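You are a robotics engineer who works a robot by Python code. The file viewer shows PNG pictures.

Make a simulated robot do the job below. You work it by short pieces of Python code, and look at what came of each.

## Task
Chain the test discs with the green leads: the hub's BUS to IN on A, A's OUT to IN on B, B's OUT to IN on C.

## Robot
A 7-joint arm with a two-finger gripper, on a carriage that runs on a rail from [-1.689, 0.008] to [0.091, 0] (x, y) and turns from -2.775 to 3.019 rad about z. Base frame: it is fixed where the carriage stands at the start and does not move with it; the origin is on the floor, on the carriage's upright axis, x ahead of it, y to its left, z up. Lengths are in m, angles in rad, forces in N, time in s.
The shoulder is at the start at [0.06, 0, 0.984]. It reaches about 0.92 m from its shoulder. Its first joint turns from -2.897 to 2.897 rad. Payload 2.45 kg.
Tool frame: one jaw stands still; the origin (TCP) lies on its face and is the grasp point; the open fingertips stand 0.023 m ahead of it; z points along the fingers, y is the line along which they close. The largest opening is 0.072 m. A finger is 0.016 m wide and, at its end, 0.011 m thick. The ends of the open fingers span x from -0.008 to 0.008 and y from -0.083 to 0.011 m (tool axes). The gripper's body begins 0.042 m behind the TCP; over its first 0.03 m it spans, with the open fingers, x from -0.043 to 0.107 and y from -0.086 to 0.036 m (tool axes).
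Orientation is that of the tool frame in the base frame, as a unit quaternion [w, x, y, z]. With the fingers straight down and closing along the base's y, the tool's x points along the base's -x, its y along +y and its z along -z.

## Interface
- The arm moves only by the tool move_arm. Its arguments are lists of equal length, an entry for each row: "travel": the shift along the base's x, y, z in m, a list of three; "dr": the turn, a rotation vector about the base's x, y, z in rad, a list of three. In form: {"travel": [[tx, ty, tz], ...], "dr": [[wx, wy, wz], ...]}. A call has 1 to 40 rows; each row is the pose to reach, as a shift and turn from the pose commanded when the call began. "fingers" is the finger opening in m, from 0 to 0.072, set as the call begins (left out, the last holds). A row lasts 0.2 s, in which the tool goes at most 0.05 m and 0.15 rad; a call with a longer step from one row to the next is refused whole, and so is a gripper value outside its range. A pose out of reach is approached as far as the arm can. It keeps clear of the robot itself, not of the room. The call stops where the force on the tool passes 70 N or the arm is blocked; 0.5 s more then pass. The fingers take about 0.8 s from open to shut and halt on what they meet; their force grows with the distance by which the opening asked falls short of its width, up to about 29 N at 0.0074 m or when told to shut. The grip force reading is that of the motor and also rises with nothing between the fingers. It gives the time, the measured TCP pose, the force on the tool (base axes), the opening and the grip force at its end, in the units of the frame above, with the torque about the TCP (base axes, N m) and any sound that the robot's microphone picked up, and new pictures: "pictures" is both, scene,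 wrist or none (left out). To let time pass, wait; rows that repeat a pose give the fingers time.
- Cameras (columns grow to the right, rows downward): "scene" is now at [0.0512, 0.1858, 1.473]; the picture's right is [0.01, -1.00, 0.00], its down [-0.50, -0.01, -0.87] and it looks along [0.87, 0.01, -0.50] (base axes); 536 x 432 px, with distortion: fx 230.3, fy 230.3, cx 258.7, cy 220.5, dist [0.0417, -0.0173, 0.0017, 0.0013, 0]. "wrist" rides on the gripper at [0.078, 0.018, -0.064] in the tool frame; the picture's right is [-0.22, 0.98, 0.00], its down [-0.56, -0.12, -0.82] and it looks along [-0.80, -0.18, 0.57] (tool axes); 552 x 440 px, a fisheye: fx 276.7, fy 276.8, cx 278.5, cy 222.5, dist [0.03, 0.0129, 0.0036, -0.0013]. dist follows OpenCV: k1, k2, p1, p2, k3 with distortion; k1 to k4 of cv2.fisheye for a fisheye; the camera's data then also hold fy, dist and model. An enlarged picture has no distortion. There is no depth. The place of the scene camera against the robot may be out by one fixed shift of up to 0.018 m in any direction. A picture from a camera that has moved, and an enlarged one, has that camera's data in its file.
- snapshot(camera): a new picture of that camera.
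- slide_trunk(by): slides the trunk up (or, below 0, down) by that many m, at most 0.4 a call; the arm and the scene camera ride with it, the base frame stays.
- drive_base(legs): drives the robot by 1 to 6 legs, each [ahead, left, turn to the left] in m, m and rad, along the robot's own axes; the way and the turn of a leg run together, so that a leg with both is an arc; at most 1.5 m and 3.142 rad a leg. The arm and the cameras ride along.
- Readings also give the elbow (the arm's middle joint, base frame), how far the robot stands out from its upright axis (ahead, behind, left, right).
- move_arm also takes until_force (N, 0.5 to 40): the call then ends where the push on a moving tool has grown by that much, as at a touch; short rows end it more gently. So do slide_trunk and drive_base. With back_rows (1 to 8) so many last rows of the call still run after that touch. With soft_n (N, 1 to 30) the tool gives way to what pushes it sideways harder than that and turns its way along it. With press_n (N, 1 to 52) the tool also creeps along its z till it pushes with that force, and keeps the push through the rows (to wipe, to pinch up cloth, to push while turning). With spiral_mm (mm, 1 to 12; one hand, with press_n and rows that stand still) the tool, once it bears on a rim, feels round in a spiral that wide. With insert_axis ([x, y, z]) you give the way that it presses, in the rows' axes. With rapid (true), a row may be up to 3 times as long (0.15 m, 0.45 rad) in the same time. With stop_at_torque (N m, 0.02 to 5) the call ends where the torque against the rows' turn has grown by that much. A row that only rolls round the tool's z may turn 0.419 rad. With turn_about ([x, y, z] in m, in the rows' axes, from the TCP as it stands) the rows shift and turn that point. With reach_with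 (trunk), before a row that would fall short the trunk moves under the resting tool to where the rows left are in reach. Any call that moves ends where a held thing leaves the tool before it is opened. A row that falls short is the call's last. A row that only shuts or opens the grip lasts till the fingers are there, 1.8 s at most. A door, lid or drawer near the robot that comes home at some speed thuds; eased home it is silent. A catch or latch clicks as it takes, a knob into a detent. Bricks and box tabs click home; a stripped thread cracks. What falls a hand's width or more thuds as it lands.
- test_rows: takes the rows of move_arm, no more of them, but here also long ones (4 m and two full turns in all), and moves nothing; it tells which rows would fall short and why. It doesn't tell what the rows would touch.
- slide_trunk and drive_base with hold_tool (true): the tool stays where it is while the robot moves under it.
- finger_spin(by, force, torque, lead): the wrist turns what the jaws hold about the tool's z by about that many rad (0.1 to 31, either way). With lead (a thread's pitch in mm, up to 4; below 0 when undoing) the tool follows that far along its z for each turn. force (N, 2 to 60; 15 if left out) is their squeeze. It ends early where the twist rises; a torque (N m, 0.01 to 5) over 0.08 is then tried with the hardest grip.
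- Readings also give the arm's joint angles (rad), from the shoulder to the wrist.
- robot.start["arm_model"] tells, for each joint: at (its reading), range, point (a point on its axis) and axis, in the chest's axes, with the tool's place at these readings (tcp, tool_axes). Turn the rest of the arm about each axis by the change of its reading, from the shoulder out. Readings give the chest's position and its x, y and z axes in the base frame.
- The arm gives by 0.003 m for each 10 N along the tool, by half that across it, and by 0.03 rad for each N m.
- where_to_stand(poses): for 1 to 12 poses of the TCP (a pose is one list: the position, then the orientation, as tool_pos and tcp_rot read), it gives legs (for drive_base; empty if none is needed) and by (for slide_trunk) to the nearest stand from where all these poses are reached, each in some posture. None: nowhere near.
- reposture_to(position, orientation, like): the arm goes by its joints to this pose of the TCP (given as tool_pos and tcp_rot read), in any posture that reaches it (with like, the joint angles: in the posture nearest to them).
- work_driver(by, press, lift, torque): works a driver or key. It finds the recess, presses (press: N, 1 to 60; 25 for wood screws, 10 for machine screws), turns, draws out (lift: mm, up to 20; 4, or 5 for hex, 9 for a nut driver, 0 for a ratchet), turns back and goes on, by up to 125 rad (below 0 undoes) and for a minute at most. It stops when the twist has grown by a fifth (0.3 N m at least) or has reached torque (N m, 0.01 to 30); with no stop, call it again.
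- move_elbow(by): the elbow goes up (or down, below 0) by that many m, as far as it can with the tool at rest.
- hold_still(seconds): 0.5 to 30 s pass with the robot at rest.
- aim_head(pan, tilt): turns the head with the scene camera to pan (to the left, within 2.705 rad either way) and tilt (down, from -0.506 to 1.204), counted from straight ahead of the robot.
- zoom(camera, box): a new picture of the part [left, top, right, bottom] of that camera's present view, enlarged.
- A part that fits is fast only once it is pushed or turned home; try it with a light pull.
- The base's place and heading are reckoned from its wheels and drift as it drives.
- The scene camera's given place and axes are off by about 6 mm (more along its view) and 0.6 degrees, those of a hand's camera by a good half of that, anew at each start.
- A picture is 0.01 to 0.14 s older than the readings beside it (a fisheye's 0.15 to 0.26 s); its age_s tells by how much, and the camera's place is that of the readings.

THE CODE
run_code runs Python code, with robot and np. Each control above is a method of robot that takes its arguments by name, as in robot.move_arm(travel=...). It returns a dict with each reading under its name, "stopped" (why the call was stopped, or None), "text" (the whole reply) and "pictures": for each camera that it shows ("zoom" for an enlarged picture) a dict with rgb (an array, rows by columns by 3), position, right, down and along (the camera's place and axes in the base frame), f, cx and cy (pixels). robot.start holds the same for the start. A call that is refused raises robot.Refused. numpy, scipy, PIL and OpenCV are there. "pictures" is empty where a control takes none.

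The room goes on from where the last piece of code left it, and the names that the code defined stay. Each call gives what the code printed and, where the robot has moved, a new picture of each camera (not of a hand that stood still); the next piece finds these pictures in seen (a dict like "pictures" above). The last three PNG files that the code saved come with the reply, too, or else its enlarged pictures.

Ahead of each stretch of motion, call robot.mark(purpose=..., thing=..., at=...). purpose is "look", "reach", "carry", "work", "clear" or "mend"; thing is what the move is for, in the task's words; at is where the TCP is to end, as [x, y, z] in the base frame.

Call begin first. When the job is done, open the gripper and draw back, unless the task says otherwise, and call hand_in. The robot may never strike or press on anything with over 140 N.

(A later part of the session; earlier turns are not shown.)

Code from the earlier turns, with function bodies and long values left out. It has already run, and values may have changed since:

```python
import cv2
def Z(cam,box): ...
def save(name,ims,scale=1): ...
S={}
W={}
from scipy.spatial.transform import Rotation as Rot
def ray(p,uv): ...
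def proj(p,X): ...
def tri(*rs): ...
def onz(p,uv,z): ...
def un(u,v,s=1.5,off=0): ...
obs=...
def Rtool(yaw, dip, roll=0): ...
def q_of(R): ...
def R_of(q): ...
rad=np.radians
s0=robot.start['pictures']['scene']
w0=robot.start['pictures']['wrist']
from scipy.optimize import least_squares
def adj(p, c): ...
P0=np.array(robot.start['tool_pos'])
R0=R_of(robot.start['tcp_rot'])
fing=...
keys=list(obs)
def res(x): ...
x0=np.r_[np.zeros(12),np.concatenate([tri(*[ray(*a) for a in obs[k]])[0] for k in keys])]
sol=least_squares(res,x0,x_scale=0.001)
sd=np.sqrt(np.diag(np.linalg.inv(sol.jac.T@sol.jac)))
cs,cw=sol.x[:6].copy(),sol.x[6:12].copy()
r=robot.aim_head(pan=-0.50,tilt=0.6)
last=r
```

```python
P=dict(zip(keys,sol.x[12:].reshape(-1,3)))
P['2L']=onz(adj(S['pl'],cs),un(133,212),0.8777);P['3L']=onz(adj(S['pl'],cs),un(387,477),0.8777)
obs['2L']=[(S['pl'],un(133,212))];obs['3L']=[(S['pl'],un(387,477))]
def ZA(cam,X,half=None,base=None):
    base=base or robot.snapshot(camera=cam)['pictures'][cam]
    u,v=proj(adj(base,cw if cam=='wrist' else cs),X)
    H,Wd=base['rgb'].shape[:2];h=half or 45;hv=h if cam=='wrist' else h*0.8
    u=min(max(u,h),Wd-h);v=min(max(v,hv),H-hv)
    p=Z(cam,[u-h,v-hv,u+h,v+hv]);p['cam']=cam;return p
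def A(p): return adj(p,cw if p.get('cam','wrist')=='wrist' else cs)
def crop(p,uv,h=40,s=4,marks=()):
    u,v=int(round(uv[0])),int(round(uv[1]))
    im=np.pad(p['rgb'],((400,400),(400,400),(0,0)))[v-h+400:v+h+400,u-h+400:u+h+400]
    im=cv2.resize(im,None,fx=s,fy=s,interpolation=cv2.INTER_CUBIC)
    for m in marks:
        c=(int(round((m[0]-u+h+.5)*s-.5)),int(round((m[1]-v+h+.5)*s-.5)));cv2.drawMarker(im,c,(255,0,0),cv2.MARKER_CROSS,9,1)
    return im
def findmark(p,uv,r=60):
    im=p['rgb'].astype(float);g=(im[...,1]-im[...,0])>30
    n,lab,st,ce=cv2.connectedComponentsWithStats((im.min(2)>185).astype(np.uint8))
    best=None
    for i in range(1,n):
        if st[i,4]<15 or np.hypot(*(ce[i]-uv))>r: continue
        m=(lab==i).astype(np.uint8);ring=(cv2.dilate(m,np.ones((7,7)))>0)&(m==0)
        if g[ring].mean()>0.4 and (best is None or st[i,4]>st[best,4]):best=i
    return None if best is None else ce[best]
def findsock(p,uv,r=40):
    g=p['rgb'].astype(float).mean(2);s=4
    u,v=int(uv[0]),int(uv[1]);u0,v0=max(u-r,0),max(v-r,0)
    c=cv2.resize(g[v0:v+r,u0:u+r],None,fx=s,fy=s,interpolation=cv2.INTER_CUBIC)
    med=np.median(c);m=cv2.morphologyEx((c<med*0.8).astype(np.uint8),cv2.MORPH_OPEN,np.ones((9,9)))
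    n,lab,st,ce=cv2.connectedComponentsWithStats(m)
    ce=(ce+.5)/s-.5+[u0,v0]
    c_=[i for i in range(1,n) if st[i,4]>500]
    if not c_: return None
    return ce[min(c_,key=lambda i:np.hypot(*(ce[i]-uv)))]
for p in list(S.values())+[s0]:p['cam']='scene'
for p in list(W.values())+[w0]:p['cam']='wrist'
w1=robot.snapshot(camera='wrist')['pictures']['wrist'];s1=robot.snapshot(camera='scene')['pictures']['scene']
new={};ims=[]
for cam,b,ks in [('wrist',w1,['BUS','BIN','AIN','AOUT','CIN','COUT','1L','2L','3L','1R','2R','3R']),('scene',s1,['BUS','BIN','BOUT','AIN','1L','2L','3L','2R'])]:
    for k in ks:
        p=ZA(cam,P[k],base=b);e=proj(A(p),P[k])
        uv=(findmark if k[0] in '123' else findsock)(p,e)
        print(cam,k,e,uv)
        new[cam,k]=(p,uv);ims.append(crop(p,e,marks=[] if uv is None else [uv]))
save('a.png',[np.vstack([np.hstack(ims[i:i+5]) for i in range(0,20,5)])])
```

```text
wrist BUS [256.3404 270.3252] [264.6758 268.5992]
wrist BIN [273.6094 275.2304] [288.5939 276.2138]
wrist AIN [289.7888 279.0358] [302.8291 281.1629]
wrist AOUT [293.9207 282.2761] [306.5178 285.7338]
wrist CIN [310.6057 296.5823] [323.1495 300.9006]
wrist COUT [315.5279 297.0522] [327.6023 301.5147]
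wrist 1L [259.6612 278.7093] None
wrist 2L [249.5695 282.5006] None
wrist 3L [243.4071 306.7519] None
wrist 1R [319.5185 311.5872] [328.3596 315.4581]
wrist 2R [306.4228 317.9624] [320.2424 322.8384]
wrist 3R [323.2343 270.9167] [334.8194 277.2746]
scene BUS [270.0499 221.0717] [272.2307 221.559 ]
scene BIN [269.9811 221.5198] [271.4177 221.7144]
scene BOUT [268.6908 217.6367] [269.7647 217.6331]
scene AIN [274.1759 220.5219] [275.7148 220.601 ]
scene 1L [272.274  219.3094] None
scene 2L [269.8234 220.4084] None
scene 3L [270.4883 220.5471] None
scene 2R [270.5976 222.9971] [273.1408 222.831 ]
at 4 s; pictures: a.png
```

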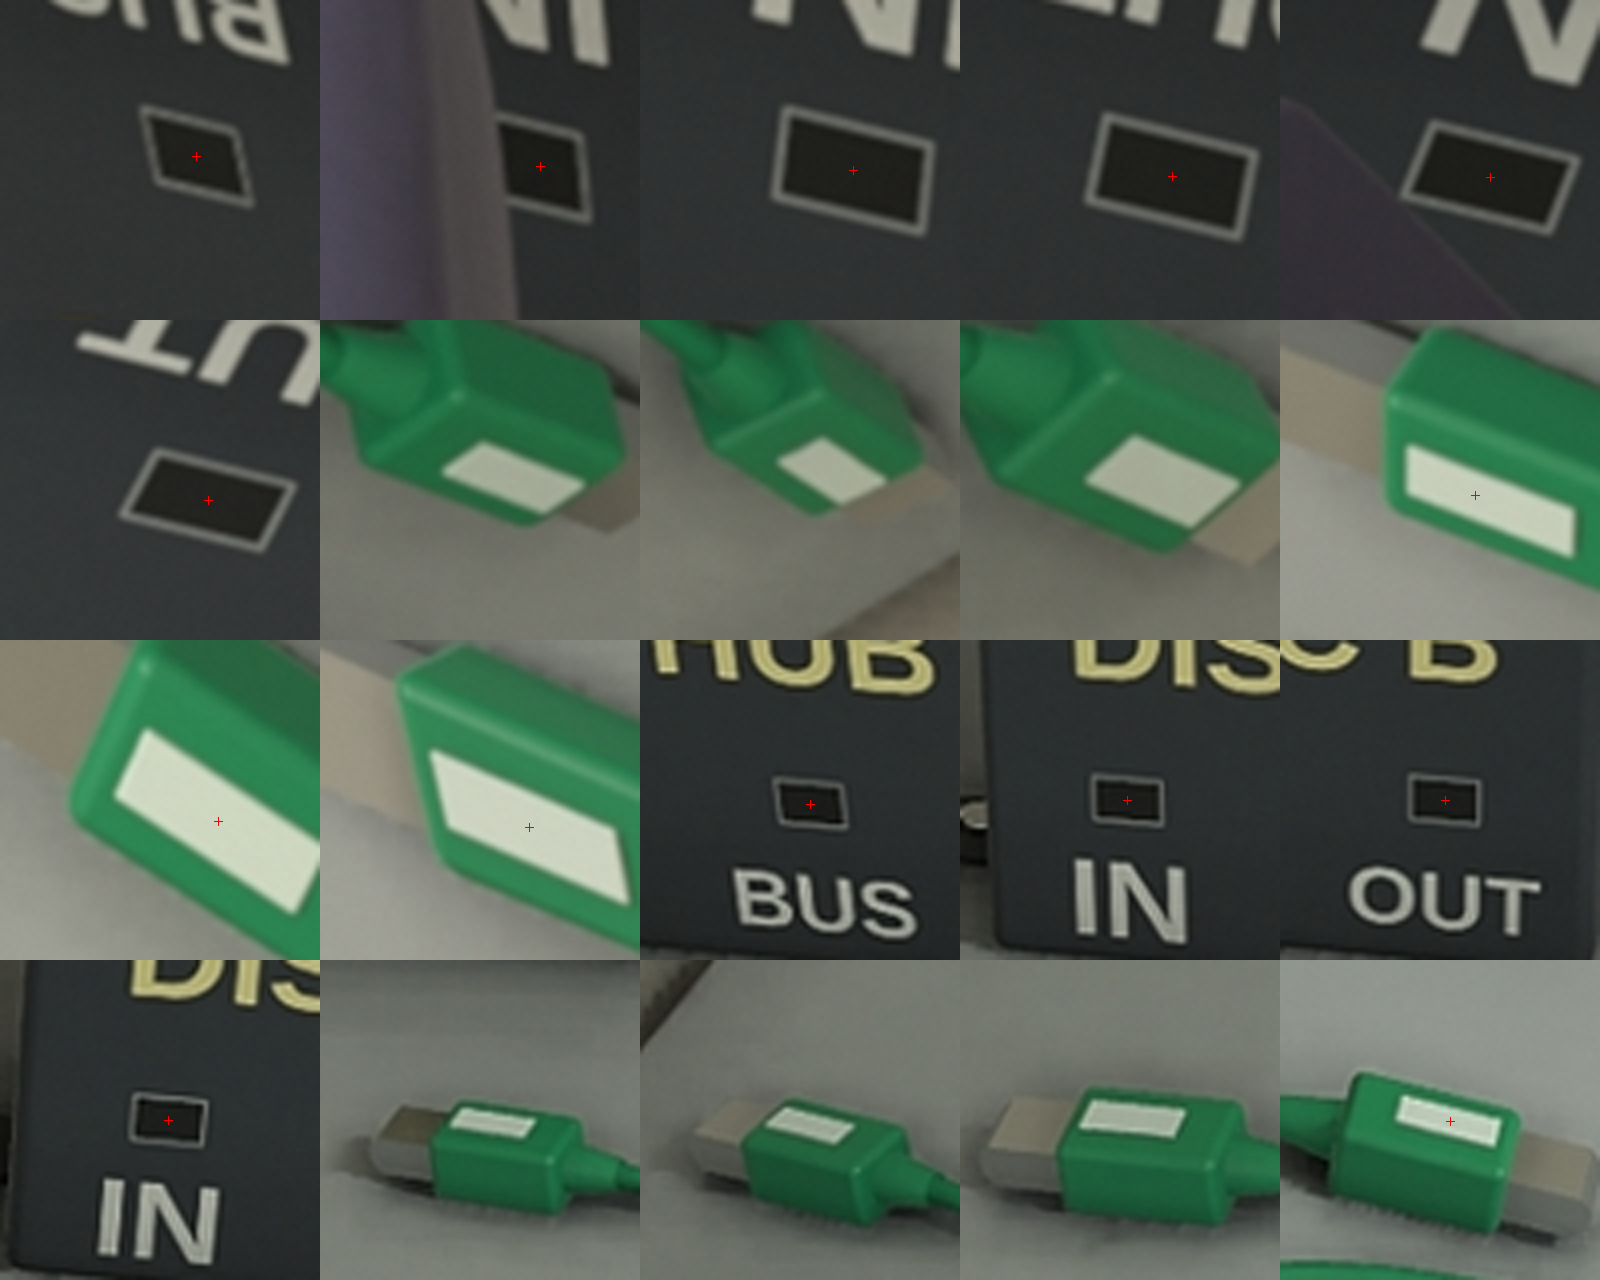

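```python
def findmark(p,uv,r=60,full=False):
    im=p['rgb'].astype(float);g=(im[...,1]-im[...,0])>30
    best=None
    for th in (115,135,155,175):
        n,lab,st,ce=cv2.connectedComponentsWithStats((im[...,0]>th).astype(np.uint8),connectivity=4)
        for i in range(1,n):
            if st[i,4]<30 or st[i,4]>40000 or np.hypot(*(ce[i]-uv))>r: continue
            m=(lab==i).astype(np.uint8);ring=(cv2.dilate(m,np.ones((7,7)))>0)&(m==0)
            if g[ring].mean()>0.55 and (best is None or st[i,4]>st[best,4]):best=i
        if best is not None: return (ce[best],lab==best) if full else ce[best]
for (cam,k),(p,uv) in new.items():
    if k[0] in '123': uv=findmark(p,proj(A(p),P[k]))
    if (cam,k)!=('wrist','BIN'): obs[k].append((p,uv))
for k in obs:
    if k in ('led','cap','ring','screw'):continue
    for i,(p,uv) in enumerate(obs[k]):
        u2=(findmark if k[0] in '123' else findsock)(p,np.array(uv),r=25)
        if u2 is not None and np.hypot(*(u2-uv))<2: obs[k][i]=(p,u2)
for p in list(S.values())+[s0]+list(W.values())+[w0]:p['ep']=0
keys=list(obs)
def cam_model(p,cs,cw,b0):
    q=adj(p,cw if p['cam']=='wrist' else cs)
    if p.get('ep',1)==0:
        Rz=Rot.from_rotvec([0,0,b0[2]]).as_matrix()
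        q['position']=Rz@q['position']+[b0[0],b0[1],0]
        for a in ('right','down','along'):q[a]=Rz@q[a]
    return q
def res(x):
    cs,cw,b0=x[:6],x[6:12],x[12:15];P=dict(zip(keys,x[15:].reshape(-1,3)));r=[]
    for k in keys:
        for p,uv in obs[k]: r+=list((proj(cam_model(p,cs,cw,b0),P[k])-uv)/(0.6 if p is w0 else 1.0))
    for t,a,b in fing:
        X=P0+R0@t;r+=list((proj(adj(S['g'],cs),X)-a)/4)+list((proj(adj(w0,cw),X)-b)/2)
    r+=list(cs[:3]/0.012)+list(cs[3:]/0.01)+list(cw[:3]/0.003)+list(cw[3:]/0.006)+list(b0/[0.002,0.001,0.004])
    for g in (keys[1:7],[k for k in keys if k[0] in '123']):
        z=np.array([P[k][2] for k in g]);r+=list((z-z.mean())/0.0005)
    return np.array(r)
x0=np.r_[cs,cw,0,0,0,np.concatenate([P[k] for k in keys])]
sol=least_squares(res,x0,x_scale=0.001);print(sol.cost,sol.x[:15])
sd=np.sqrt(np.diag(np.linalg.inv(sol.jac.T@sol.jac)));print(sd[:15])
for k,p,s in zip(keys,sol.x[15:].reshape(-1,3),sd[15:].reshape(-1,3)):print(k,p,s)
cs,cw=sol.x[:6].copy(),sol.x[6:12].copy();P=dict(zip(keys,sol.x[15:].reshape(-1,3)))
AM=robot.start['arm_model'];at=np.array(AM['at']);pts=np.array(AM['point']);axs=np.array(AM['axis']);axs/=np.linalg.norm(axs,axis=1)[:,None];rng=np.array(AM['range'])
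def fk(q,st=None,allp=False):
    st=st or last;Rc=np.array(st['chest axes']).T;pc=np.array(st['chest position'])
    R=np.eye(3);t=np.zeros(3);J=[]
    for i in range(7):
        J.append(pc+Rc@(R@pts[i]+t))
        Ri=cv2.Rodrigues(axs[i]*(q[i]-at[i]))[0];t=t+R@(pts[i]-Ri@pts[i]);R=R@Ri
    p=pc+Rc@(R@np.array(AM['tcp'])+t);Rt=Rc@R@np.array(AM['tool_axes']).T
    return (p,Rt,np.array(J)) if allp else (p,Rt)
print(fk(last['joint angles']),last['tool_pos'])
print('table corner',onz(A(dict(w1,cam='wrist')),(518,150),0.86),onz(adj(s0,cs),(113,312),0.86),onz(adj(s0,cs),(175,223),0.86))
```

```text
11.064462973331661 [ 0.0035  0.0095 -0.0067  0.0022 -0.0036 -0.0225  0.0001 -0.0036 -0.0053 -0.0031  0.0105 -0.0035  0.0005 -0.0005  0.0002]
[0.0019 0.0014 0.001  0.0019 0.0023 0.0011 0.0007 0.0006 0.0013 0.0019 0.0016 0.0011 0.0005 0.0007 0.0007]
BUS [0.9427 0.4951 0.898 ] [0.003 0.002 0.002]
BIN [0.9426 0.3301 0.8979] [0.0028 0.0014 0.0019]
BOUT [0.9424 0.26   0.8979] [0.0028 0.0013 0.002 ]
AIN [0.942  0.1299 0.898 ] [0.0027 0.0011 0.002 ]
AOUT [0.9419 0.0599 0.8979] [0.0027 0.0011 0.002 ]
CIN [ 0.9417 -0.0702  0.898 ] [0.0026 0.0012 0.0019]
COUT [ 0.9416 -0.1403  0.898 ] [0.0026 0.0013 0.0019]
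1R [ 0.8035 -0.1314  0.8727] [0.0022 0.0011 0.0019]
2R [0.6666 0.0099 0.8727] [0.0018 0.0007 0.0019]
3R [ 0.6387 -0.1648  0.8728] [0.0017 0.001  0.0019]
1L [0.8618 0.4451 0.8727] [0.0026 0.0016 0.0019]
led [ 0.3875 -0.2388  1.2434] [0.0018 0.0014 0.001 ]
cap [ 0.5782 -0.5102  0.8919] [0.0051 0.0061 0.0057]
ring [ 0.5788 -0.6     0.896 ] [0.0071 0.01   0.0078]
screw [ 0.7013 -0.5179  0.8746] [0.0074 0.0072 0.0067]
2L [0.7902 0.576  0.8727] [0.0024 0.0019 0.0019]
3L [0.6303 0.4148 0.8727] [0.0018 0.0013 0.0019]
(array([0.5467, 0.0628, 1.1867]), array([[-0.8102, -0.5862,  0.0006],
       [-0.5862,  0.8102, -0.0005],
       [-0.0002, -0.0008, -1.    ]])) [0.5473, 0.0611, 1.1877]
table corner [0.5139 0.6248 0.86  ] [0.5162 0.6319 0.86  ] [1.0582 0.6285 0.86  ]
at 4 s; pictures: none, as the robot has not moved
```

```python
ims=[]
for k in ['1R','2R','3R']:
    p=new['wrist',k][0];ims.append(crop(p,proj(A(p),P[k])+[0,-15],h=90,s=3));print(k,np.round(proj(A(p),P[k])+[0,-15]))
ims2=[]
for k in ['1L','3L','AIN']:
    p=new['wrist',k][0];ims2.append(crop(p,proj(A(p),P[k])+[0,-15],h=90,s=3));print(k,np.round(proj(A(p),P[k])+[0,-15]))
save('a.png',[np.vstack([np.hstack(ims),np.hstack(ims2)])])
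def cur(): return np.array(last['tool_pos']),R_of(last['tcp_rot'])
def test(poses):
    p0,R0_=cur()
    return robot.test_rows(travel=[list(map(float,np.array(p)-p0)) for p,R in poses],dr=[list(map(float,Rot.from_matrix(R@R0_.T).as_rotvec())) for p,R in poses])
for x in [0.86,0.87,0.88,0.885,0.89]:
    t=test([([0.7,0.25,1.1],Rtool(rad(110),rad(70))),([0.8,0.4,0.95],Rtool(rad(70),rad(22))),([0.82,0.47,0.92],Rtool(rad(0),rad(22))),([x,0.487,0.907],Rtool(0,rad(22)))]);print(x,t['text'])
    print(robot.where_to_stand(poses=[[x,0.487,0.907]+q_of(Rtool(0,rad(22)))])['text'])
print(t.keys())
```

```text
1R [332. 302.]
2R [320. 308.]
3R [335. 262.]
1L [268. 263.]
3L [253. 292.]
AIN [303. 266.]
0.86 would fall short: row 3 (row 3: the arm is stretched; short by 0.068 m and 4.416 rad; another posture of the arm reaches the last pose; with reach_with the robot looks for a place from which the rows are in reach)
legs: None
by: None
0.87 would fall short: row 3 (row 3: the arm is stretched; short by 0.068 m and 4.416 rad; another posture of the arm reaches the last pose; with reach_with the robot looks for a place from which the rows are in reach)
legs: None
by: None
0.88 would fall short: row 3 (row 3: the arm is stretched; short by 0.068 m and 4.416 rad; another posture of the arm reaches the last pose; with reach_with the robot looks for a place from which the rows are in reach)
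legs: None
by: None
0.885 would fall short: row 3 (row 3: the arm is stretched; short by 0.068 m and 4.416 rad; another posture of the arm reaches the last pose; with reach_with the robot looks for a place from which the rows are in reach)
legs: None
by: None
0.89 would fall short: row 3, 4 (row 3: the arm is stretched; short by 0.068 m and 4.416 rad; no clear posture reaches the last pose from here; with reach_with the robot looks for a place from which the rows are in reach)
legs: None
by: None
dict_keys(['stopped', 'text', 'would fall short', 'pictures'])
at 4 s; pictures: scene, wrist, a.png
```

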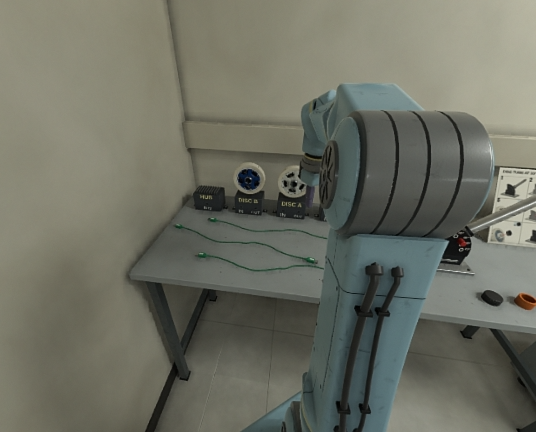

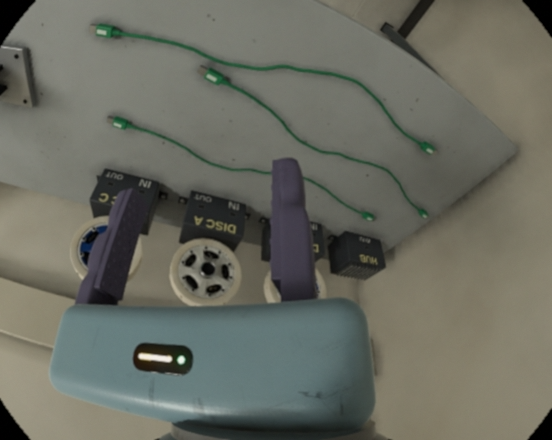

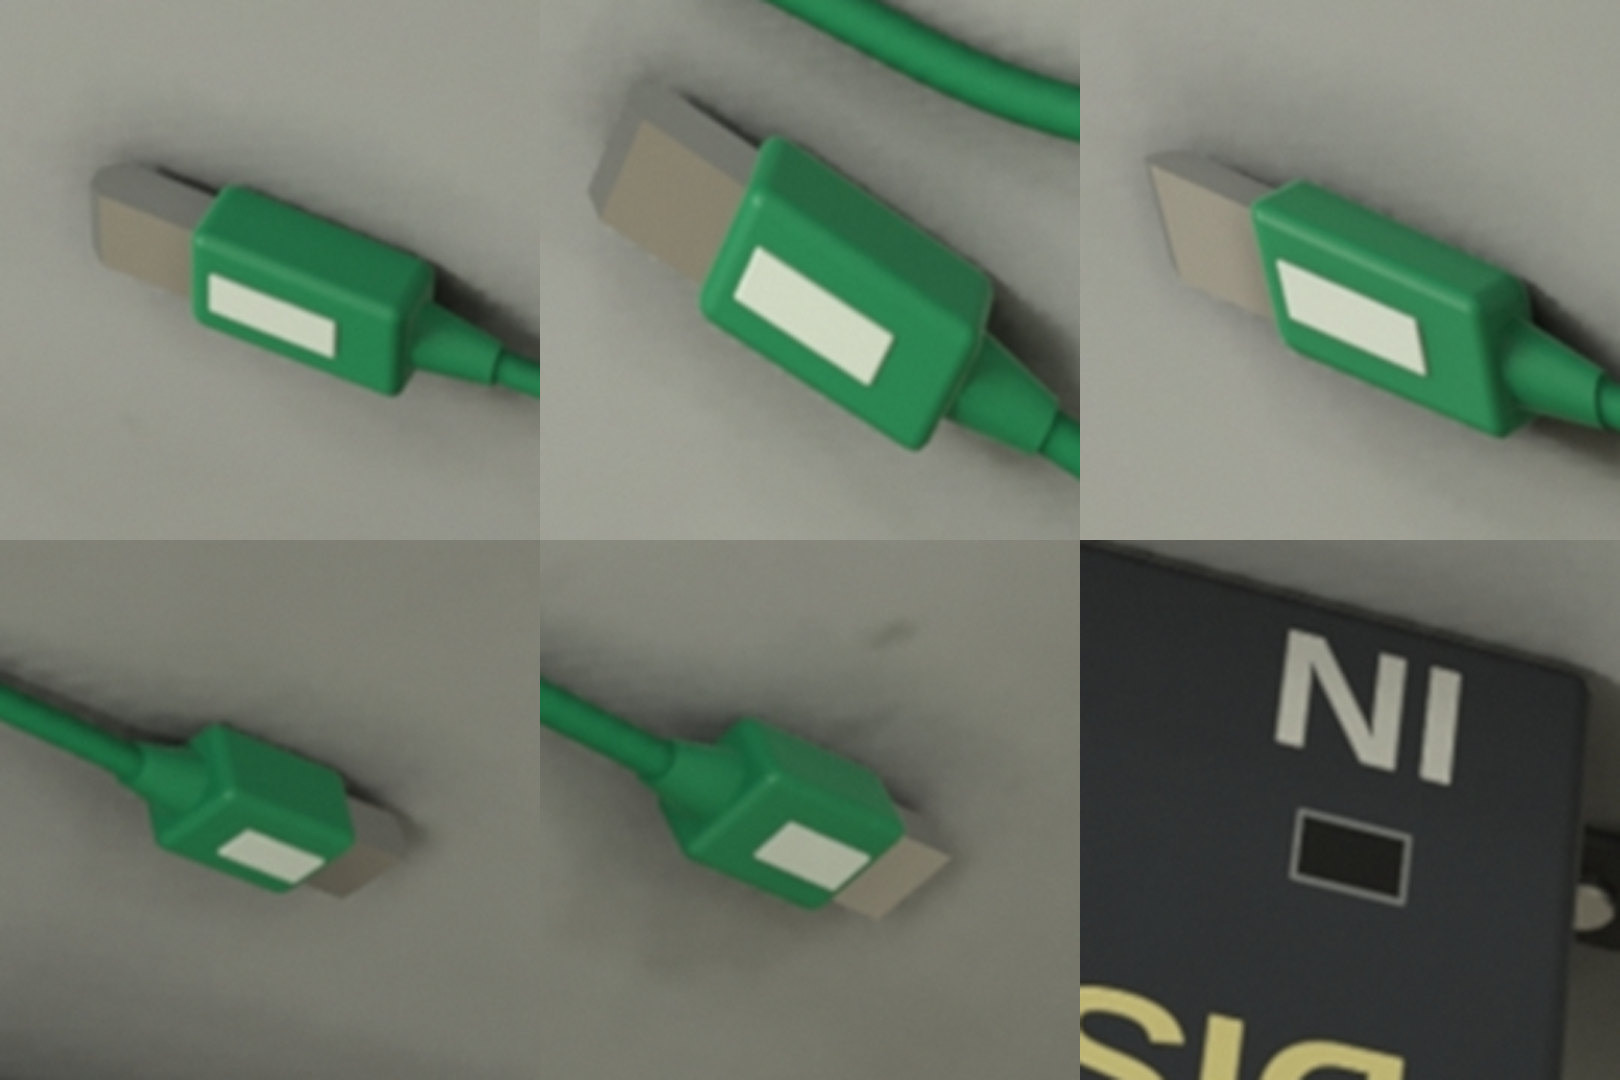

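```python
def uncrop(c,u,v,h=90,s=3): return np.array([(u+.5)/s-.5-h+c[0],(v+.5)/s-.5-h+c[1]])
def onplane(p,uv,X,n):
    o,d=ray(p,uv);n=np.array(n,float);return o+d*((np.array(X)-o)@n)/(d@n)
def markpose(p,X):
    p=A(p);c,m=findmark(p,proj(p,X),r=150,full=True)
    v,u=np.nonzero(m);d=p['along']+np.outer((u-p['cx'])/p['f'],p['right'])+np.outer((v-p['cy'])/p['f'],p['down'])
    Q=p['position']+d*((X[2]-p['position'][2])/d[:,2])[:,None];c=Q.mean(0)
    w,V=np.linalg.eigh(np.cov(Q[:,:2].T));return c,np.degrees(np.arctan2(V[1,1],V[0,1]))%180,np.sqrt(12*w)
for k in ['1R','2R','3R','1L','2L','3L']: print(k,markpose(new['wrist',k][0],P[k]))
p=A(new['wrist','2R'][0]);c,a,_=markpose(new['wrist','2R'][0],P['2R']);a=rad(a-180);Rp=Rot.from_rotvec([0,0,a]).as_matrix()
for nm,uv,dz in [('topFL',(700,305),-.001),('topRL',(922,450),-.001),('topFR',(755,197),-.001),('topRR',(975,330),-.001),('noseFL',(602,218),-.003),('noseFR',(645,121),-.003),('tip',(589,190),-.005),('relief end',(1050,432),-.0075)]:
    print(nm,Rp.T@(onz(p,uncrop((320,308),uv[0]-540,uv[1]),c[2]+dz)-c))
for nm,uv in [('botFR',(775,137)),('botRR',(990,275))]:
    for sgn in (1,-1):print(nm,Rp.T@(onplane(p,uncrop((320,308),uv[0]-540,uv[1]),c+sgn*Rp[:,1]*0.008,Rp[:,1])-c))
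p=A(new['wrist','AIN'][0])
for uv in [(1298,808),(1413,834),(1405,906),(1290,878),(1303,815),(1406,838),(1400,898),(1296,874),(1400,628)]:
    print(onplane(p,uncrop((303,266),uv[0]-1080,uv[1]-540),P['AIN'],[1,0,0])-P['AIN'])
```

```text
1R (array([ 0.8037, -0.1314,  0.8727]), np.float64(84.7194385436633), array([0.0066, 0.0151]))
2R (array([0.6666, 0.01  , 0.8727]), np.float64(77.77171501257229), array([0.0064, 0.0153]))
3R (array([ 0.6388, -0.1649,  0.8728]), np.float64(91.20011170831643), array([0.0064, 0.0152]))
1L (array([0.8616, 0.445 , 0.8727]), np.float64(83.53802897798373), array([0.0063, 0.0156]))
2L (array([0.79  , 0.5758, 0.8727]), np.float64(77.11677740315535), array([0.0061, 0.016 ]))
3L (array([0.6302, 0.4148, 0.8727]), np.float64(90.605096515145), array([0.0061, 0.0154]))
topFL [ 0.0099  0.0064 -0.001 ]
topRL [-0.0152  0.0065 -0.001 ]
topFR [ 0.0094 -0.0068 -0.001 ]
topRR [-0.0144 -0.0081 -0.001 ]
noseFL [ 0.0213  0.0053 -0.003 ]
noseFR [ 0.0211 -0.006  -0.003 ]
tip [ 0.0233  0.0046 -0.005 ]
relief end [-0.0264  0.0001 -0.0075]
botFR [ 0.0082  0.008  -0.0446]
botFR [ 0.0096 -0.008  -0.0119]
botRR [-0.0179  0.008  -0.0463]
botRR [-0.0145 -0.008  -0.0134]
[ 0.     -0.0071 -0.0053]
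[ 0.      0.0075 -0.0057]
[0.     0.0074 0.0053]
[ 0.     -0.007   0.0053]
[ 0.     -0.0063 -0.0044]
[ 0.      0.0067 -0.0048]
[0.     0.0067 0.0043]
[ 0.     -0.0063  0.0045]
[ 0.      0.003  -0.0369]
at 4 s; pictures: none, as the robot has not moved
```

```python
def ik(p,R,q0,w3=0.02,st=None):
    def f(q):
        a,B=fk(q,st);return np.r_[(a-p)*5,Rot.from_matrix(B@R.T).as_rotvec(),w3*q[2],0.0005*(q-q0)]
    s=least_squares(f,q0);a,B=fk(s.x,st);return s.x,np.linalg.norm(a-p)
wrap=lambda a:(a+np.pi)%(2*np.pi)-np.pi
TZ=0.8597
HD={'1R':84.7-180,'2R':77.8-180,'3R':91.2-180,'1L':76,'2L':85,'3L':90.6}
def tip2tcp(tip,R,half=0.0075): return np.array(tip)-R[:,2]*0.023+R[:,1]*half
rs=np.random.RandomState(0)
for k in ['2R','AIN','2L','BUS','1R','AOUT','1L','BIN','3L','BOUT','3R','CIN']:
    if k in HD: R=Rtool(rad(HD[k]),rad(24 if k=='2L' else 30));p=tip2tcp([P[k][0],P[k][1]-(0.018 if k=='2L' else 0),TZ+0.0085],R)
    elif k=='BUS': R=Rtool(rad(8),rad(24));p=tip2tcp(P[k]+[-0.028,0,0.002],R)
    else: R=Rtool(0,rad(30));p=tip2tcp(P[k]+[-0.01,0,0.002],R)
    out={}
    for i in range(8):
        q,e=ik(p,R,np.r_[0.3,0.9,0,1.4,rs.uniform(-3,3,3)]);q=wrap(q)
        if q[3]>0.2 and abs(q[2])<.5: out[q[5]>0]=(np.round(q,2),round(e,4))
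    print(k,out.get(True),out.get(False))
# disc fronts
b0=sol.x[12:15]
print('disc A hub',tri(ray(cam_model(S['ac'],cs,cw,b0),(153,146)),ray(A(dict(w1,cam='wrist')),(208,270)),ray(cam_model(W['a'],cs,cw,b0),un(1176,717,off=828))))
print('disc A screw',tri(ray(cam_model(S['ac'],cs,cw,b0),(124,193)),ray(cam_model(W['a'],cs,cw,b0),un(1175,625,off=828))))
```

```text
2R (array([ 0.36,  0.92, -0.  ,  1.54, -1.42,  1.72, -1.12]), np.float64(0.0)) (array([ 0.36,  0.92, -0.  ,  1.54,  2.77, -1.72,  3.07]), np.float64(0.0))
AIN (array([ 0.49,  0.96,  0.01,  1.33, -2.62,  0.26, -0.57]), np.float64(0.0)) (array([ 0.49,  0.96, -0.  ,  1.33,  0.64, -0.26,  2.71]), np.float64(0.0))
2L (array([0.15, 1.4 , 0.  , 0.48, 0.98, 1.1 , 1.18]), np.float64(0.0)) (array([ 0.15,  1.4 ,  0.  ,  0.48, -1.57, -1.1 , -1.37]), np.float64(0.0))
BUS (array([ 0.  ,  1.39, -0.  ,  0.4 , -1.24,  0.58, -2.04]), np.float64(0.0)) (array([ 0.  ,  1.39,  0.  ,  0.4 ,  2.19, -0.58,  1.4 ]), np.float64(0.0))
1R (array([ 0.61,  1.14,  0.  ,  1.02, -1.57,  1.64, -1.5 ]), np.float64(0.0)) (array([ 0.61,  1.14, -0.  ,  1.02,  2.56, -1.64,  2.63]), np.float64(0.0))
AOUT (array([ 0.6 ,  0.95, -0.01,  1.36, -3.1 ,  0.24, -0.15]), np.float64(0.0)) (array([ 0.6 ,  0.95, -0.  ,  1.36,  0.18, -0.24,  3.1 ]), np.float64(0.0))
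1L (array([ 0.3 ,  1.39, -0.  ,  0.46,  0.82,  1.1 ,  1.31]), np.float64(0.0)) (array([ 0.3 ,  1.39,  0.  ,  0.46, -1.73, -1.1 , -1.24]), np.float64(0.0))
BIN (array([ 0.19,  1.11, -0.  ,  0.97, -1.55,  0.44, -1.59]), np.float64(0.0)) (array([ 0.19,  1.11,  0.  ,  0.97,  1.81, -0.44,  1.77]), np.float64(0.0))
3L (array([0.24, 0.86, 0.  , 1.7 , 1.26, 1.1 , 0.39]), np.float64(0.0)) (array([ 0.24,  0.86, -0.  ,  1.7 , -1.29, -1.1 , -2.16]), np.float64(0.0))
BOUT (array([ 0.29,  1.04, -0.  ,  1.15, -1.87,  0.34, -1.26]), np.float64(0.0)) (array([ 0.29,  1.04, -0.  ,  1.15,  1.44, -0.34,  2.06]), np.float64(0.0))
3R (array([ 0.67,  0.78, -0.  ,  1.9 , -1.73,  1.27, -0.88]), np.float64(0.0)) (array([ 0.67,  0.78,  0.  ,  1.9 ,  2.11, -1.27,  2.97]), np.float64(0.0))
CIN (array([ 0.81,  0.97, -0.  ,  1.31,  2.33,  0.27,  0.57]), np.float64(0.0)) (array([ 0.81,  0.97, -0.  ,  1.31, -0.68, -0.27, -2.43]), np.float64(0.0))
disc A hub (array([0.954 , 0.0957, 1.0301]), array([0.0006, 0.0015, 0.0009]))
disc A screw (array([0.9614, 0.115 , 0.9843]), array([0.0003, 0.0003]))
at 4 s; pictures: none, as the robot has not moved
```

```python
from scipy.interpolate import PchipInterpolator
from scipy.spatial.transform import RotationSpline, Slerp
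def path(wps,v=0.035,w=0.11,nmin=3):
    ps=[cur()]+[(np.array(p,float),R) for p,R in wps]
    d=[max(np.linalg.norm(b[0]-a[0])/v,Rot.from_matrix(b[1]@a[1].T).magnitude()/w,1e-3) for a,b in zip(ps,ps[1:])]
    s=np.r_[0,np.cumsum(d)];fp=PchipInterpolator(s,np.array([p for p,_ in ps]));fr=Slerp(s,Rot.from_matrix([R for _,R in ps]))
    n=max(nmin,int(np.ceil(s[-1]))+2)
    while True:
        wt=np.minimum(1,np.minimum(np.arange(1,n+1),np.arange(n,0,-1))/3.);u=np.minimum(np.cumsum(wt)/wt.sum()*s[-1],s[-1])
        pp=fp(u)
        if np.linalg.norm(np.diff(np.vstack([ps[0][0],pp]),axis=0),axis=1).max()<0.048:break
        n+=1
    return list(zip(pp,fr(u).as_matrix()))
def rows(poses):
    p0,R0_=cur()
    return dict(travel=[list(map(float,np.array(p)-p0)) for p,R in poses],dr=[list(map(float,Rot.from_matrix(R@R0_.T).as_rotvec())) for p,R in poses])
def ypr(R):
    z=R[:,2];yaw=np.arctan2(z[1],z[0]);dip=-np.arcsin(z[2]);return np.degrees([yaw,dip,Rot.from_matrix(Rtool(yaw,dip).T@R).as_rotvec()[2]])
STD={'stopped','text','time_s','tool_pos','tcp_rot','ft_force','torque','opening','finger_force','joint angles','elbow','trunk travel left (down, up)','robot x, y, heading','stands out','chest position','chest axes','head pan, tilt','pictures'}
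def rep(r):
    global last;last=r
    print('t',r['time_s'],'pos',r['tool_pos'],'ypr',np.round(ypr(R_of(r['tcp_rot'])),2),'F',r['ft_force'],'T',r['torque'],'open',r['opening'],r['finger_force'],'\n  q',r['joint angles'],'elbow',r['elbow'],'base',r['robot x, y, heading'],r['chest position'][2],'stop',r['stopped'],{k:v for k,v in r.items() if k not in STD},[l for l in r['text'].split('\n') if l.split(':')[0] not in r]);return r
def go(wps,v=0.035,w=0.11,nmin=3,check=True,**kw):
    ps=path(wps,v,w,nmin);rw=rows(ps)
    if check:
        t=robot.test_rows(**rw)
        if 'row' in str(t.get('would fall short','')).split('(')[0]: print('NOT RUN',t['text']);raise RuntimeError('short')
    return rep(robot.move_arm(**rw,**kw))
def mark(pu,th,at_): robot.mark(purpose=pu,thing=th,at=[float(a) for a in at_])
def grasp_pose(c,hd,dip=30,along=0.001,side=0.008,up=0.0,back=0.0):
    R=Rtool(rad(hd),rad(dip));u=np.array([np.cos(rad(hd)),np.sin(rad(hd)),0])
    tip=np.array([c[0],c[1],TZ+0.0015+0.008*np.cos(rad(dip))+up])+u*(along-back)
    return tip2tcp(tip,R,side),R
pre=grasp_pose(P['2R'],-102.2,up=0.05,back=0.015,side=0.012)
print(robot.test_rows(**rows(path([pre])))['text'])
mark('reach','green lead: plug for IN on A',pre[0])
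go([pre],fingers=0.03)
```

```text
every row is in reach
t 7.4 pos [0.661, 0.0468, 0.9297] ypr [-102.31   29.85    0.16] F [0.0, -0.3, 0.0] T [-0.01, 0.02, -0.02] open 0.0304 0.0 
  q [0.229, 0.85, -0.178, 1.527, -1.297, 1.716, -1.251] elbow [0.4427, 0.1535, 1.2208] base [0.089, 0.0003, 0.626] 0.9841 stop None {"joints allow a turn about the tool's z of": [6.109, -1.745]} []
at 7 s; pictures: scene, wrist
```

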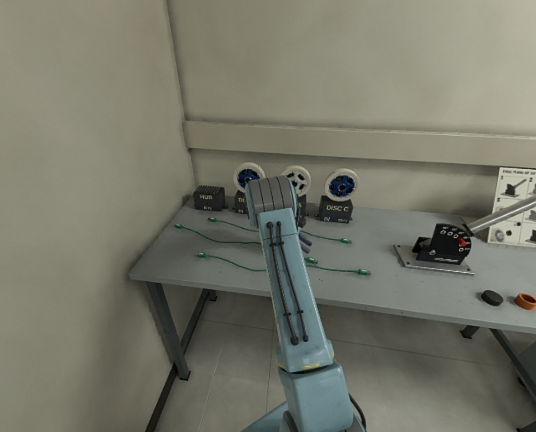

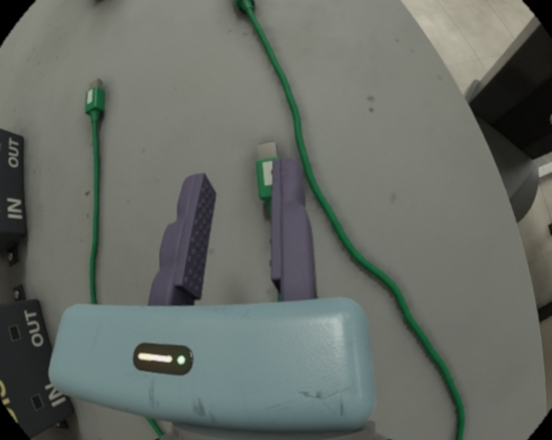

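```python
def observe(ks,cam='wrist',add=True,name='a.png',h=50):
    b=robot.snapshot(camera=cam)['pictures'][cam];ims=[];out={}
    for k in ks:
        p=ZA(cam,P[k],base=b);e=proj(A(p),P[k])
        try: uv=(findmark if k[0] in '123' else findsock)(p,e,r=100)
        except Exception as ex: uv=None
        print(k,e,None if uv is None else uv-e,p['f']);out[k]=(p,uv)
        if add and uv is not None: obs[k].append((p,uv))
        ims.append(crop(p,e,h=h,s=3,marks=[] if uv is None else [uv]))
    save(name,ims);return out
o=observe(['1R','AIN','AOUT'],add=False,h=80)
pz=Z('wrist',[180,120,320,260]);pz['cam']='wrist'
sz=ZA('scene',cur()[0])
def overlay(p,segs,s=2,col=(255,0,0)):
    im=cv2.resize(p['rgb'],None,fx=s,fy=s,interpolation=cv2.INTER_CUBIC);q=A(p)
    for a,b in segs:
        uv=(proj(q,np.linspace(a,b,6))+.5)*s-.5
        cv2.polylines(im,[np.round(uv*16).astype(np.int32)],False,col,1,cv2.LINE_AA,4)
    return im
def rect(c,R,x0,x1,hw,z):
    v=[c+R@np.array(t) for t in [(x0,-hw,z),(x1,-hw,z),(x1,hw,z),(x0,hw,z)]];return [(v[i],v[(i+1)%4]) for i in range(4)]
def plugsegs(c,R): return rect(c,R,-.0075,.0075,.003,0)+rect(c,R,-.015,.010,.0075,-.001)+rect(c,R,.010,.0213,.006,-.0025)
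def Rz(a): return Rot.from_rotvec([0,0,rad(a)]).as_matrix()
def fingsegs():
    p,R=cur();o=last['opening'];out=[]
    for y in (0,-o):
        v=[p+R@np.array(t) for t in [(.008,y,-.02),(.008,y,.023),(-.008,y,.023),(-.008,y,-.02)]];out+=[(v[i],v[i+1]) for i in range(3)]
    return out
sg=plugsegs(P['2R'],Rz(-102.2))+fingsegs()
save('b.png',[overlay(pz,sg)]);save('c.png',[overlay(sz,sg)])
```

```text
1R [332.2157 323.4304] [ 5.5505 -0.526 ] 804.5
AIN [272.4445 154.0784] [ 5.4476 -3.3035] 352.6
AOUT [160.2808 266.7803] [ 8.9346 -3.5455] 637.1
at 7 s; pictures: a.png, b.png, c.png
```

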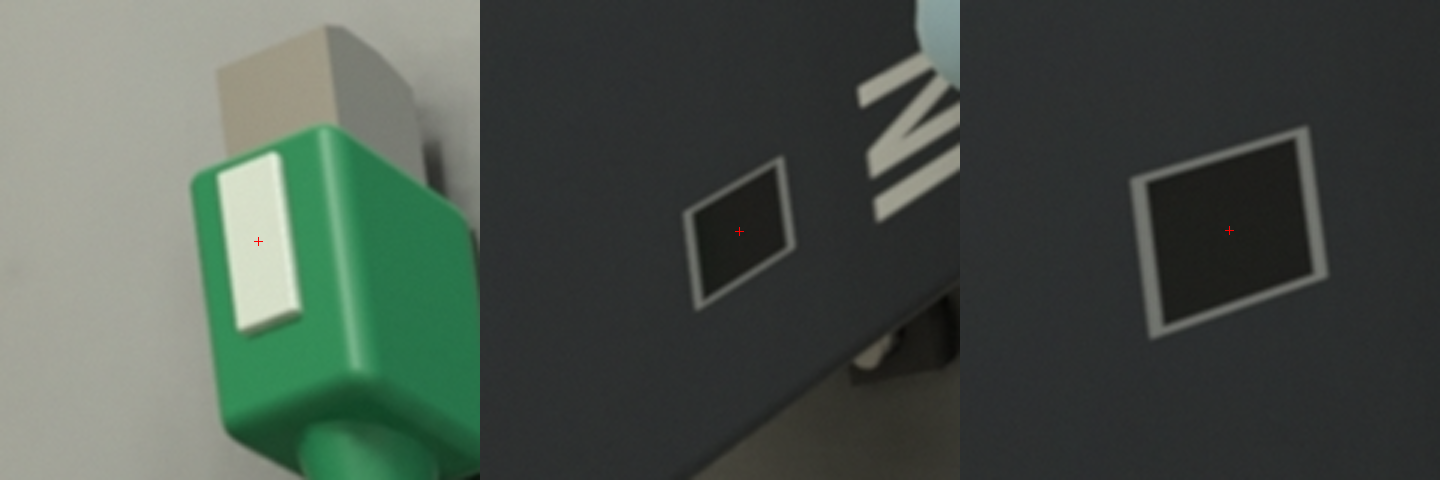

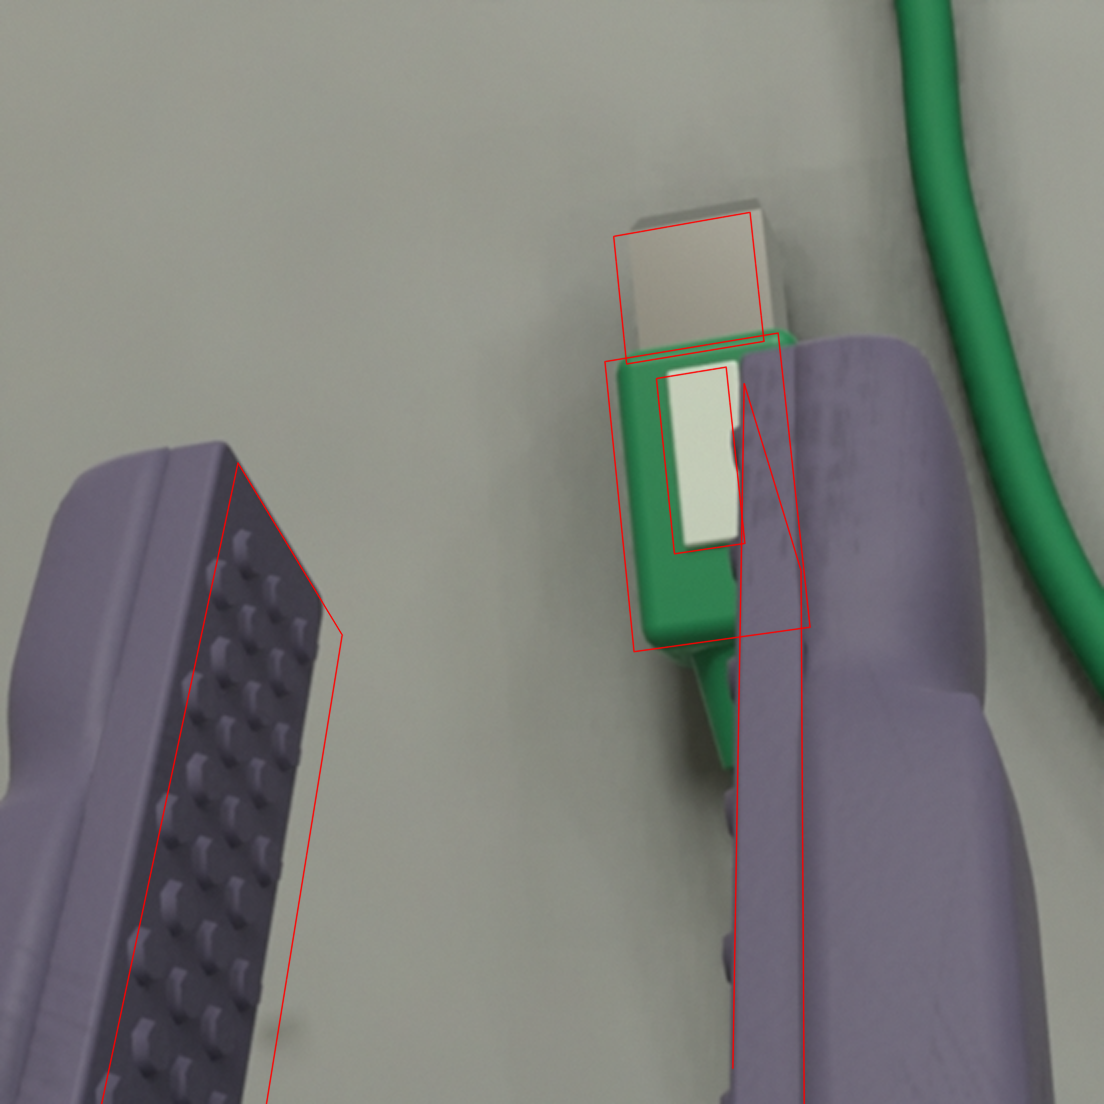

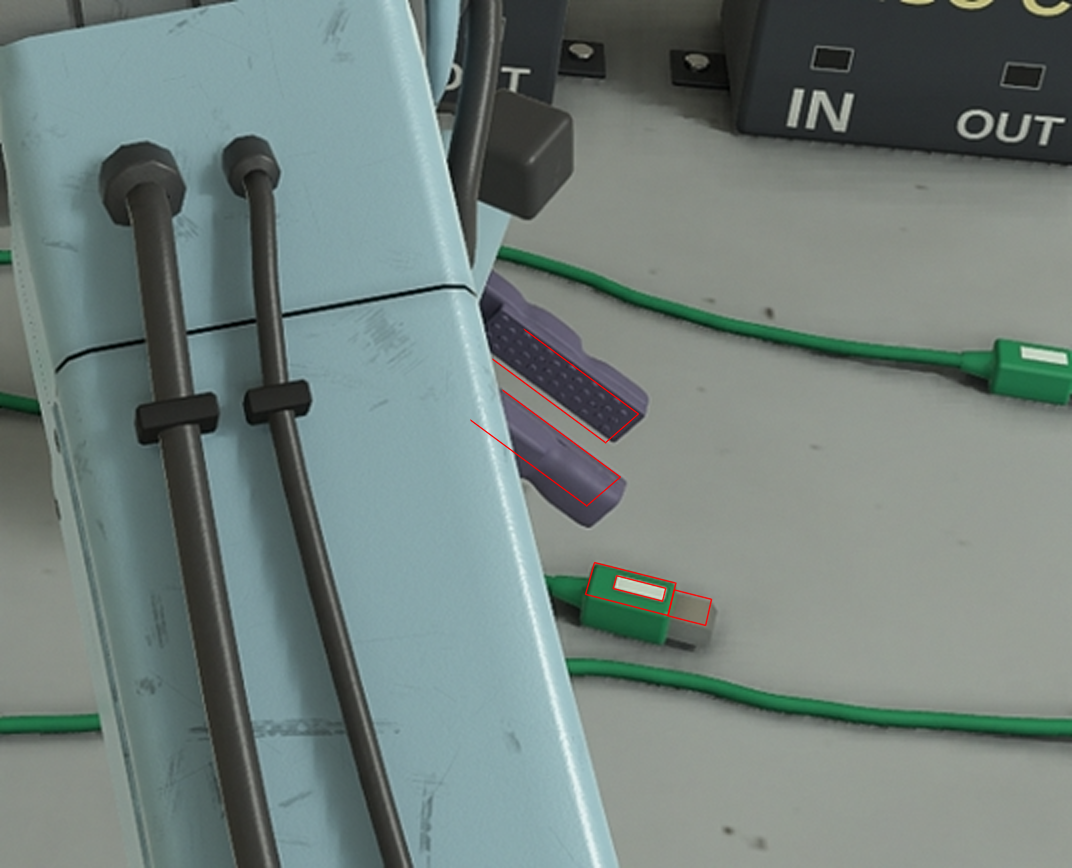

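```python
for k,v in o.items(): obs[k].append(v)
obs['2R'].append((pz,un((667+738+684+755)/4,(372+360+546+535)/4,2)))
o2=observe(['1R','3R','CIN','COUT'],cam='scene')
pc,Rc=cur()
FO=[(S['g'],P0,R0,t[:2],a,3) for t,a,b in fing]+[(w0,P0,R0,t[:2],b,1) for t,a,b in fing]
FO+=[(pz,pc,Rc,[.008,0],un(741,354,2),2),(pz,pc,Rc,[.008,-.0304],un(227,441,2),2),(pz,pc,Rc,[-.008,-.0304],un(324,603,2),2),(sz,pc,Rc,[.008,-.0304],un(645,416,2),1),(sz,pc,Rc,[-.008,-.0304],un(615,443,2),1)]
def BA(verbose=True):
    global cs,cw,b0,fl
    ks=[k for k in obs if len(obs[k])>=2]
    allp=[p for k in ks for p,_ in obs[k]];vid={}
    def vk(p): return (p['cam'],)+tuple(np.round(p['position'],3))
    for p in allp: vid.setdefault(vk(p),len(vid))
    nv=len(vid);I=[];V=[];D=[];O=[];RR=[];C=[];E=[];SG=[]
    for i,k in enumerate(ks):
        for p,uv in obs[k]:
            R=np.c_[p['right'],p['down'],p['along']];o_,d=ray(p,uv);dc=np.linalg.solve(R,d)
            I.append(i);V.append(vid[vk(p)]);D.append(dc/np.linalg.norm(dc));O.append(o_);RR.append(R);C.append(p['cam']=='wrist');E.append(p.get('ep',1)==0)
            SG.append(np.hypot(0.5/p['f'],0.00012/np.linalg.norm(P[k]-o_)))
    I,V,D,O,RR,C,E,SG=map(np.array,(I,V,D,O,RR,C,E,SG))
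    so=[i for i,k in enumerate(ks) if k in ('BIN','BOUT','AIN','AOUT','CIN','COUT')];pl=[i for i,k in enumerate(ks) if k[0] in '123']
    def res(x):
        cs,cw,b0,fl=x[:6],x[6:12],x[12:15],x[15:17];vn=x[17:17+6*nv].reshape(-1,6);X=x[17+6*nv:].reshape(-1,3)
        c=np.where(C[:,None],cw,cs)+vn[V];Y=X[I].copy()
        Y[E]=Rot.from_rotvec([0,0,-b0[2]]).apply(Y[E]-[b0[0],b0[1],0])
        L=np.einsum('nji,nj->ni',RR,Y-O)-c[:,:3];L=Rot.from_rotvec(-c[:,3:]).apply(L);L/=np.linalg.norm(L,axis=1)[:,None]
        r=[((L-D)/SG[:,None]).ravel()]
        for p,pp,R,t,uv,sg in FO: r.append((proj(adj(p,cw if p['cam']=='wrist' else cs),pp+R@[t[0]+np.sign(t[0])*fl[1],t[1],0.023+fl[0]])-uv)/sg)
        r+=[cs[:3]/0.012,cs[3:]/0.01,cw[:3]/0.003,cw[3:]/0.006,b0/[0.002,0.001,0.004],fl/[0.001,0.0005],(vn/[3e-4,3e-4,3e-4,6e-4,6e-4,6e-4]).ravel()]
        for g in (so,pl): r.append((X[g,2]-X[g,2].mean())/0.0001)
        cf=np.polyfit(X[so,1],X[so,0],1);r.append((X[so,0]-np.polyval(cf,X[so,1]))/0.0001)
        return np.concatenate(r)
    x0=np.r_[cs,cw,b0,0,0,np.zeros(6*nv),np.concatenate([P[k] for k in ks])]
    s=least_squares(res,x0,x_scale=0.001,loss='soft_l1',f_scale=2);sd=np.sqrt(np.diag(np.linalg.inv(s.jac.T@s.jac)))
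    cs,cw,b0,fl=s.x[:6].copy(),s.x[6:12].copy(),s.x[12:15].copy(),s.x[15:17].copy()
    print('cost',s.cost,'cs',cs,'cw',cw,sd[6:12],'fl',fl)
    for k,p,e in zip(ks,s.x[17+6*nv:].reshape(-1,3),sd[17+6*nv:].reshape(-1,3)):
        P[k]=p.copy()
        if verbose and k not in('led','cap','ring','screw'):print(k,p,e)
BA()
```

```text
1R [272.9994 219.5363] [1.0307 0.2081] 1394.6
3R [274.745 219.63 ] [1.126  0.3561] 1398.1
CIN [272.581  220.4341] [1.3555 0.0732] 1389.4
COUT [274.0801 216.7563] [-22.713   24.5514] 1391.6
cost 208.21473875128635 cs [ 0.0008  0.0084 -0.0066  0.0008 -0.0015 -0.0206] cw [ 0.001  -0.0027 -0.0053 -0.0006  0.009  -0.001 ] [0.0003 0.0006 0.0007 0.0011 0.0013 0.0013] fl [ 0.0014 -0.0005]
BUS [0.9432 0.4952 0.8973] [0.0015 0.0015 0.0009]
BIN [0.9428 0.3303 0.897 ] [0.0013 0.0012 0.0008]
BOUT [0.9424 0.2602 0.897 ] [0.0012 0.001  0.0008]
AIN [0.9417 0.1299 0.897 ] [0.0011 0.0008 0.0008]
AOUT [0.9413 0.0598 0.897 ] [0.0011 0.0007 0.0008]
CIN [ 0.9405 -0.0705  0.8971] [0.0011 0.0007 0.0008]
COUT [ 0.9401 -0.1403  0.897 ] [0.0012 0.0007 0.0008]
1R [ 0.8019 -0.1313  0.8724] [0.0008 0.0005 0.0007]
2R [0.6655 0.0105 0.8724] [0.0005 0.0004 0.0007]
3R [ 0.6373 -0.1643  0.8724] [0.0007 0.0005 0.0007]
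1L [0.8618 0.4452 0.8724] [0.0012 0.0013 0.0007]
2L [0.7907 0.5766 0.8724] [0.0013 0.0015 0.0007]
3L [0.6305 0.416  0.8724] [0.0009 0.0011 0.0007]
at 7 s; pictures: a.png
```

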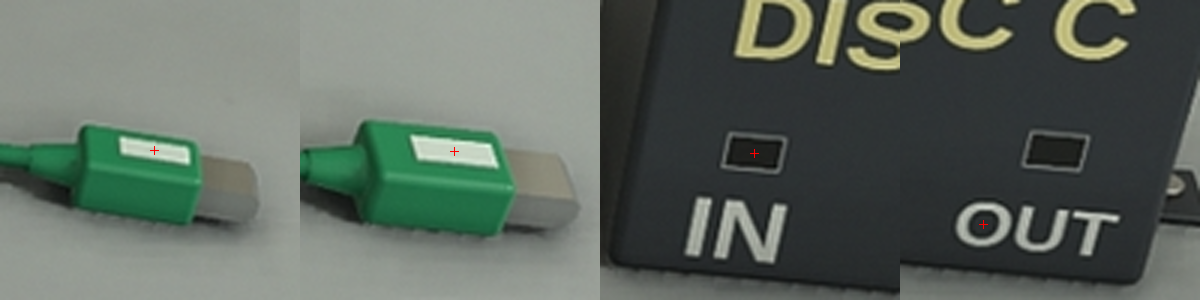

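```python
obs['COUT'].pop();BA()
p=o['1R'][0];c=P['1R'];R=Rz(84.7-180)
def plugsegs(c,R,H=0.0135,hw=0.0075):
    m=-0.0004-H/2
    s=rect(c,R,-.0075,.0075,.003,0)+rect(c,R,-.015,.010,hw,-.0004)+rect(c,R,-.015,.010,hw,-.0004-H)+rect(c,R,.010,.0213,.0057,m+.004)+rect(c,R,.010,.0213,.0057,m-.004)
    return s+[(c+R@[-.015,0,m],c+R@[-.027,0,m])]
save('a.png',[overlay(p,plugsegs(c,R),4)[900:1900,1000:1900]])
p=o2['3R'][0];save('b.png',[overlay(p,plugsegs(P['3R'],Rz(91.2-180)),8)[1500:2200,1700:2800]])
print('A bottom edge',onplane(cam_model(S['ac'],cs,cw,b0),(140,337.5),P['AIN'],[1,0,0]),onplane(A(sz),un(900,150,2),P['CIN'],[1,0,0]))
```

```text
cost 31.973390864915192 cs [ 0.0017  0.0083 -0.0065  0.0007 -0.0024 -0.0204] cw [ 0.001  -0.0028 -0.0053 -0.001   0.0088 -0.0009] [0.0003 0.0006 0.0007 0.0011 0.0013 0.0013] fl [ 0.0015 -0.0005]
BUS [0.9435 0.4954 0.8973] [0.0015 0.0015 0.0009]
BIN [0.9428 0.3303 0.8972] [0.0013 0.0012 0.0008]
BOUT [0.9424 0.2602 0.8972] [0.0012 0.001  0.0008]
AIN [0.9417 0.1298 0.8972] [0.0011 0.0008 0.0008]
AOUT [0.9413 0.0597 0.8972] [0.0011 0.0007 0.0008]
CIN [ 0.9406 -0.0705  0.8972] [0.0012 0.0007 0.0008]
COUT [ 0.9402 -0.1406  0.8972] [0.0012 0.0007 0.0008]
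1R [ 0.8019 -0.1313  0.8724] [0.0008 0.0005 0.0007]
2R [0.6655 0.0105 0.8725] [0.0005 0.0004 0.0007]
3R [ 0.6372 -0.1642  0.8725] [0.0007 0.0005 0.0007]
1L [0.862  0.4453 0.8725] [0.0012 0.0013 0.0007]
2L [0.791  0.5768 0.8725] [0.0013 0.0015 0.0007]
3L [0.6306 0.416  0.8725] [0.0009 0.0011 0.0007]
A bottom edge [0.9417 0.096  0.8582] [ 0.9406 -0.1029  0.8592]
at 7 s; pictures: a.png, b.png
```

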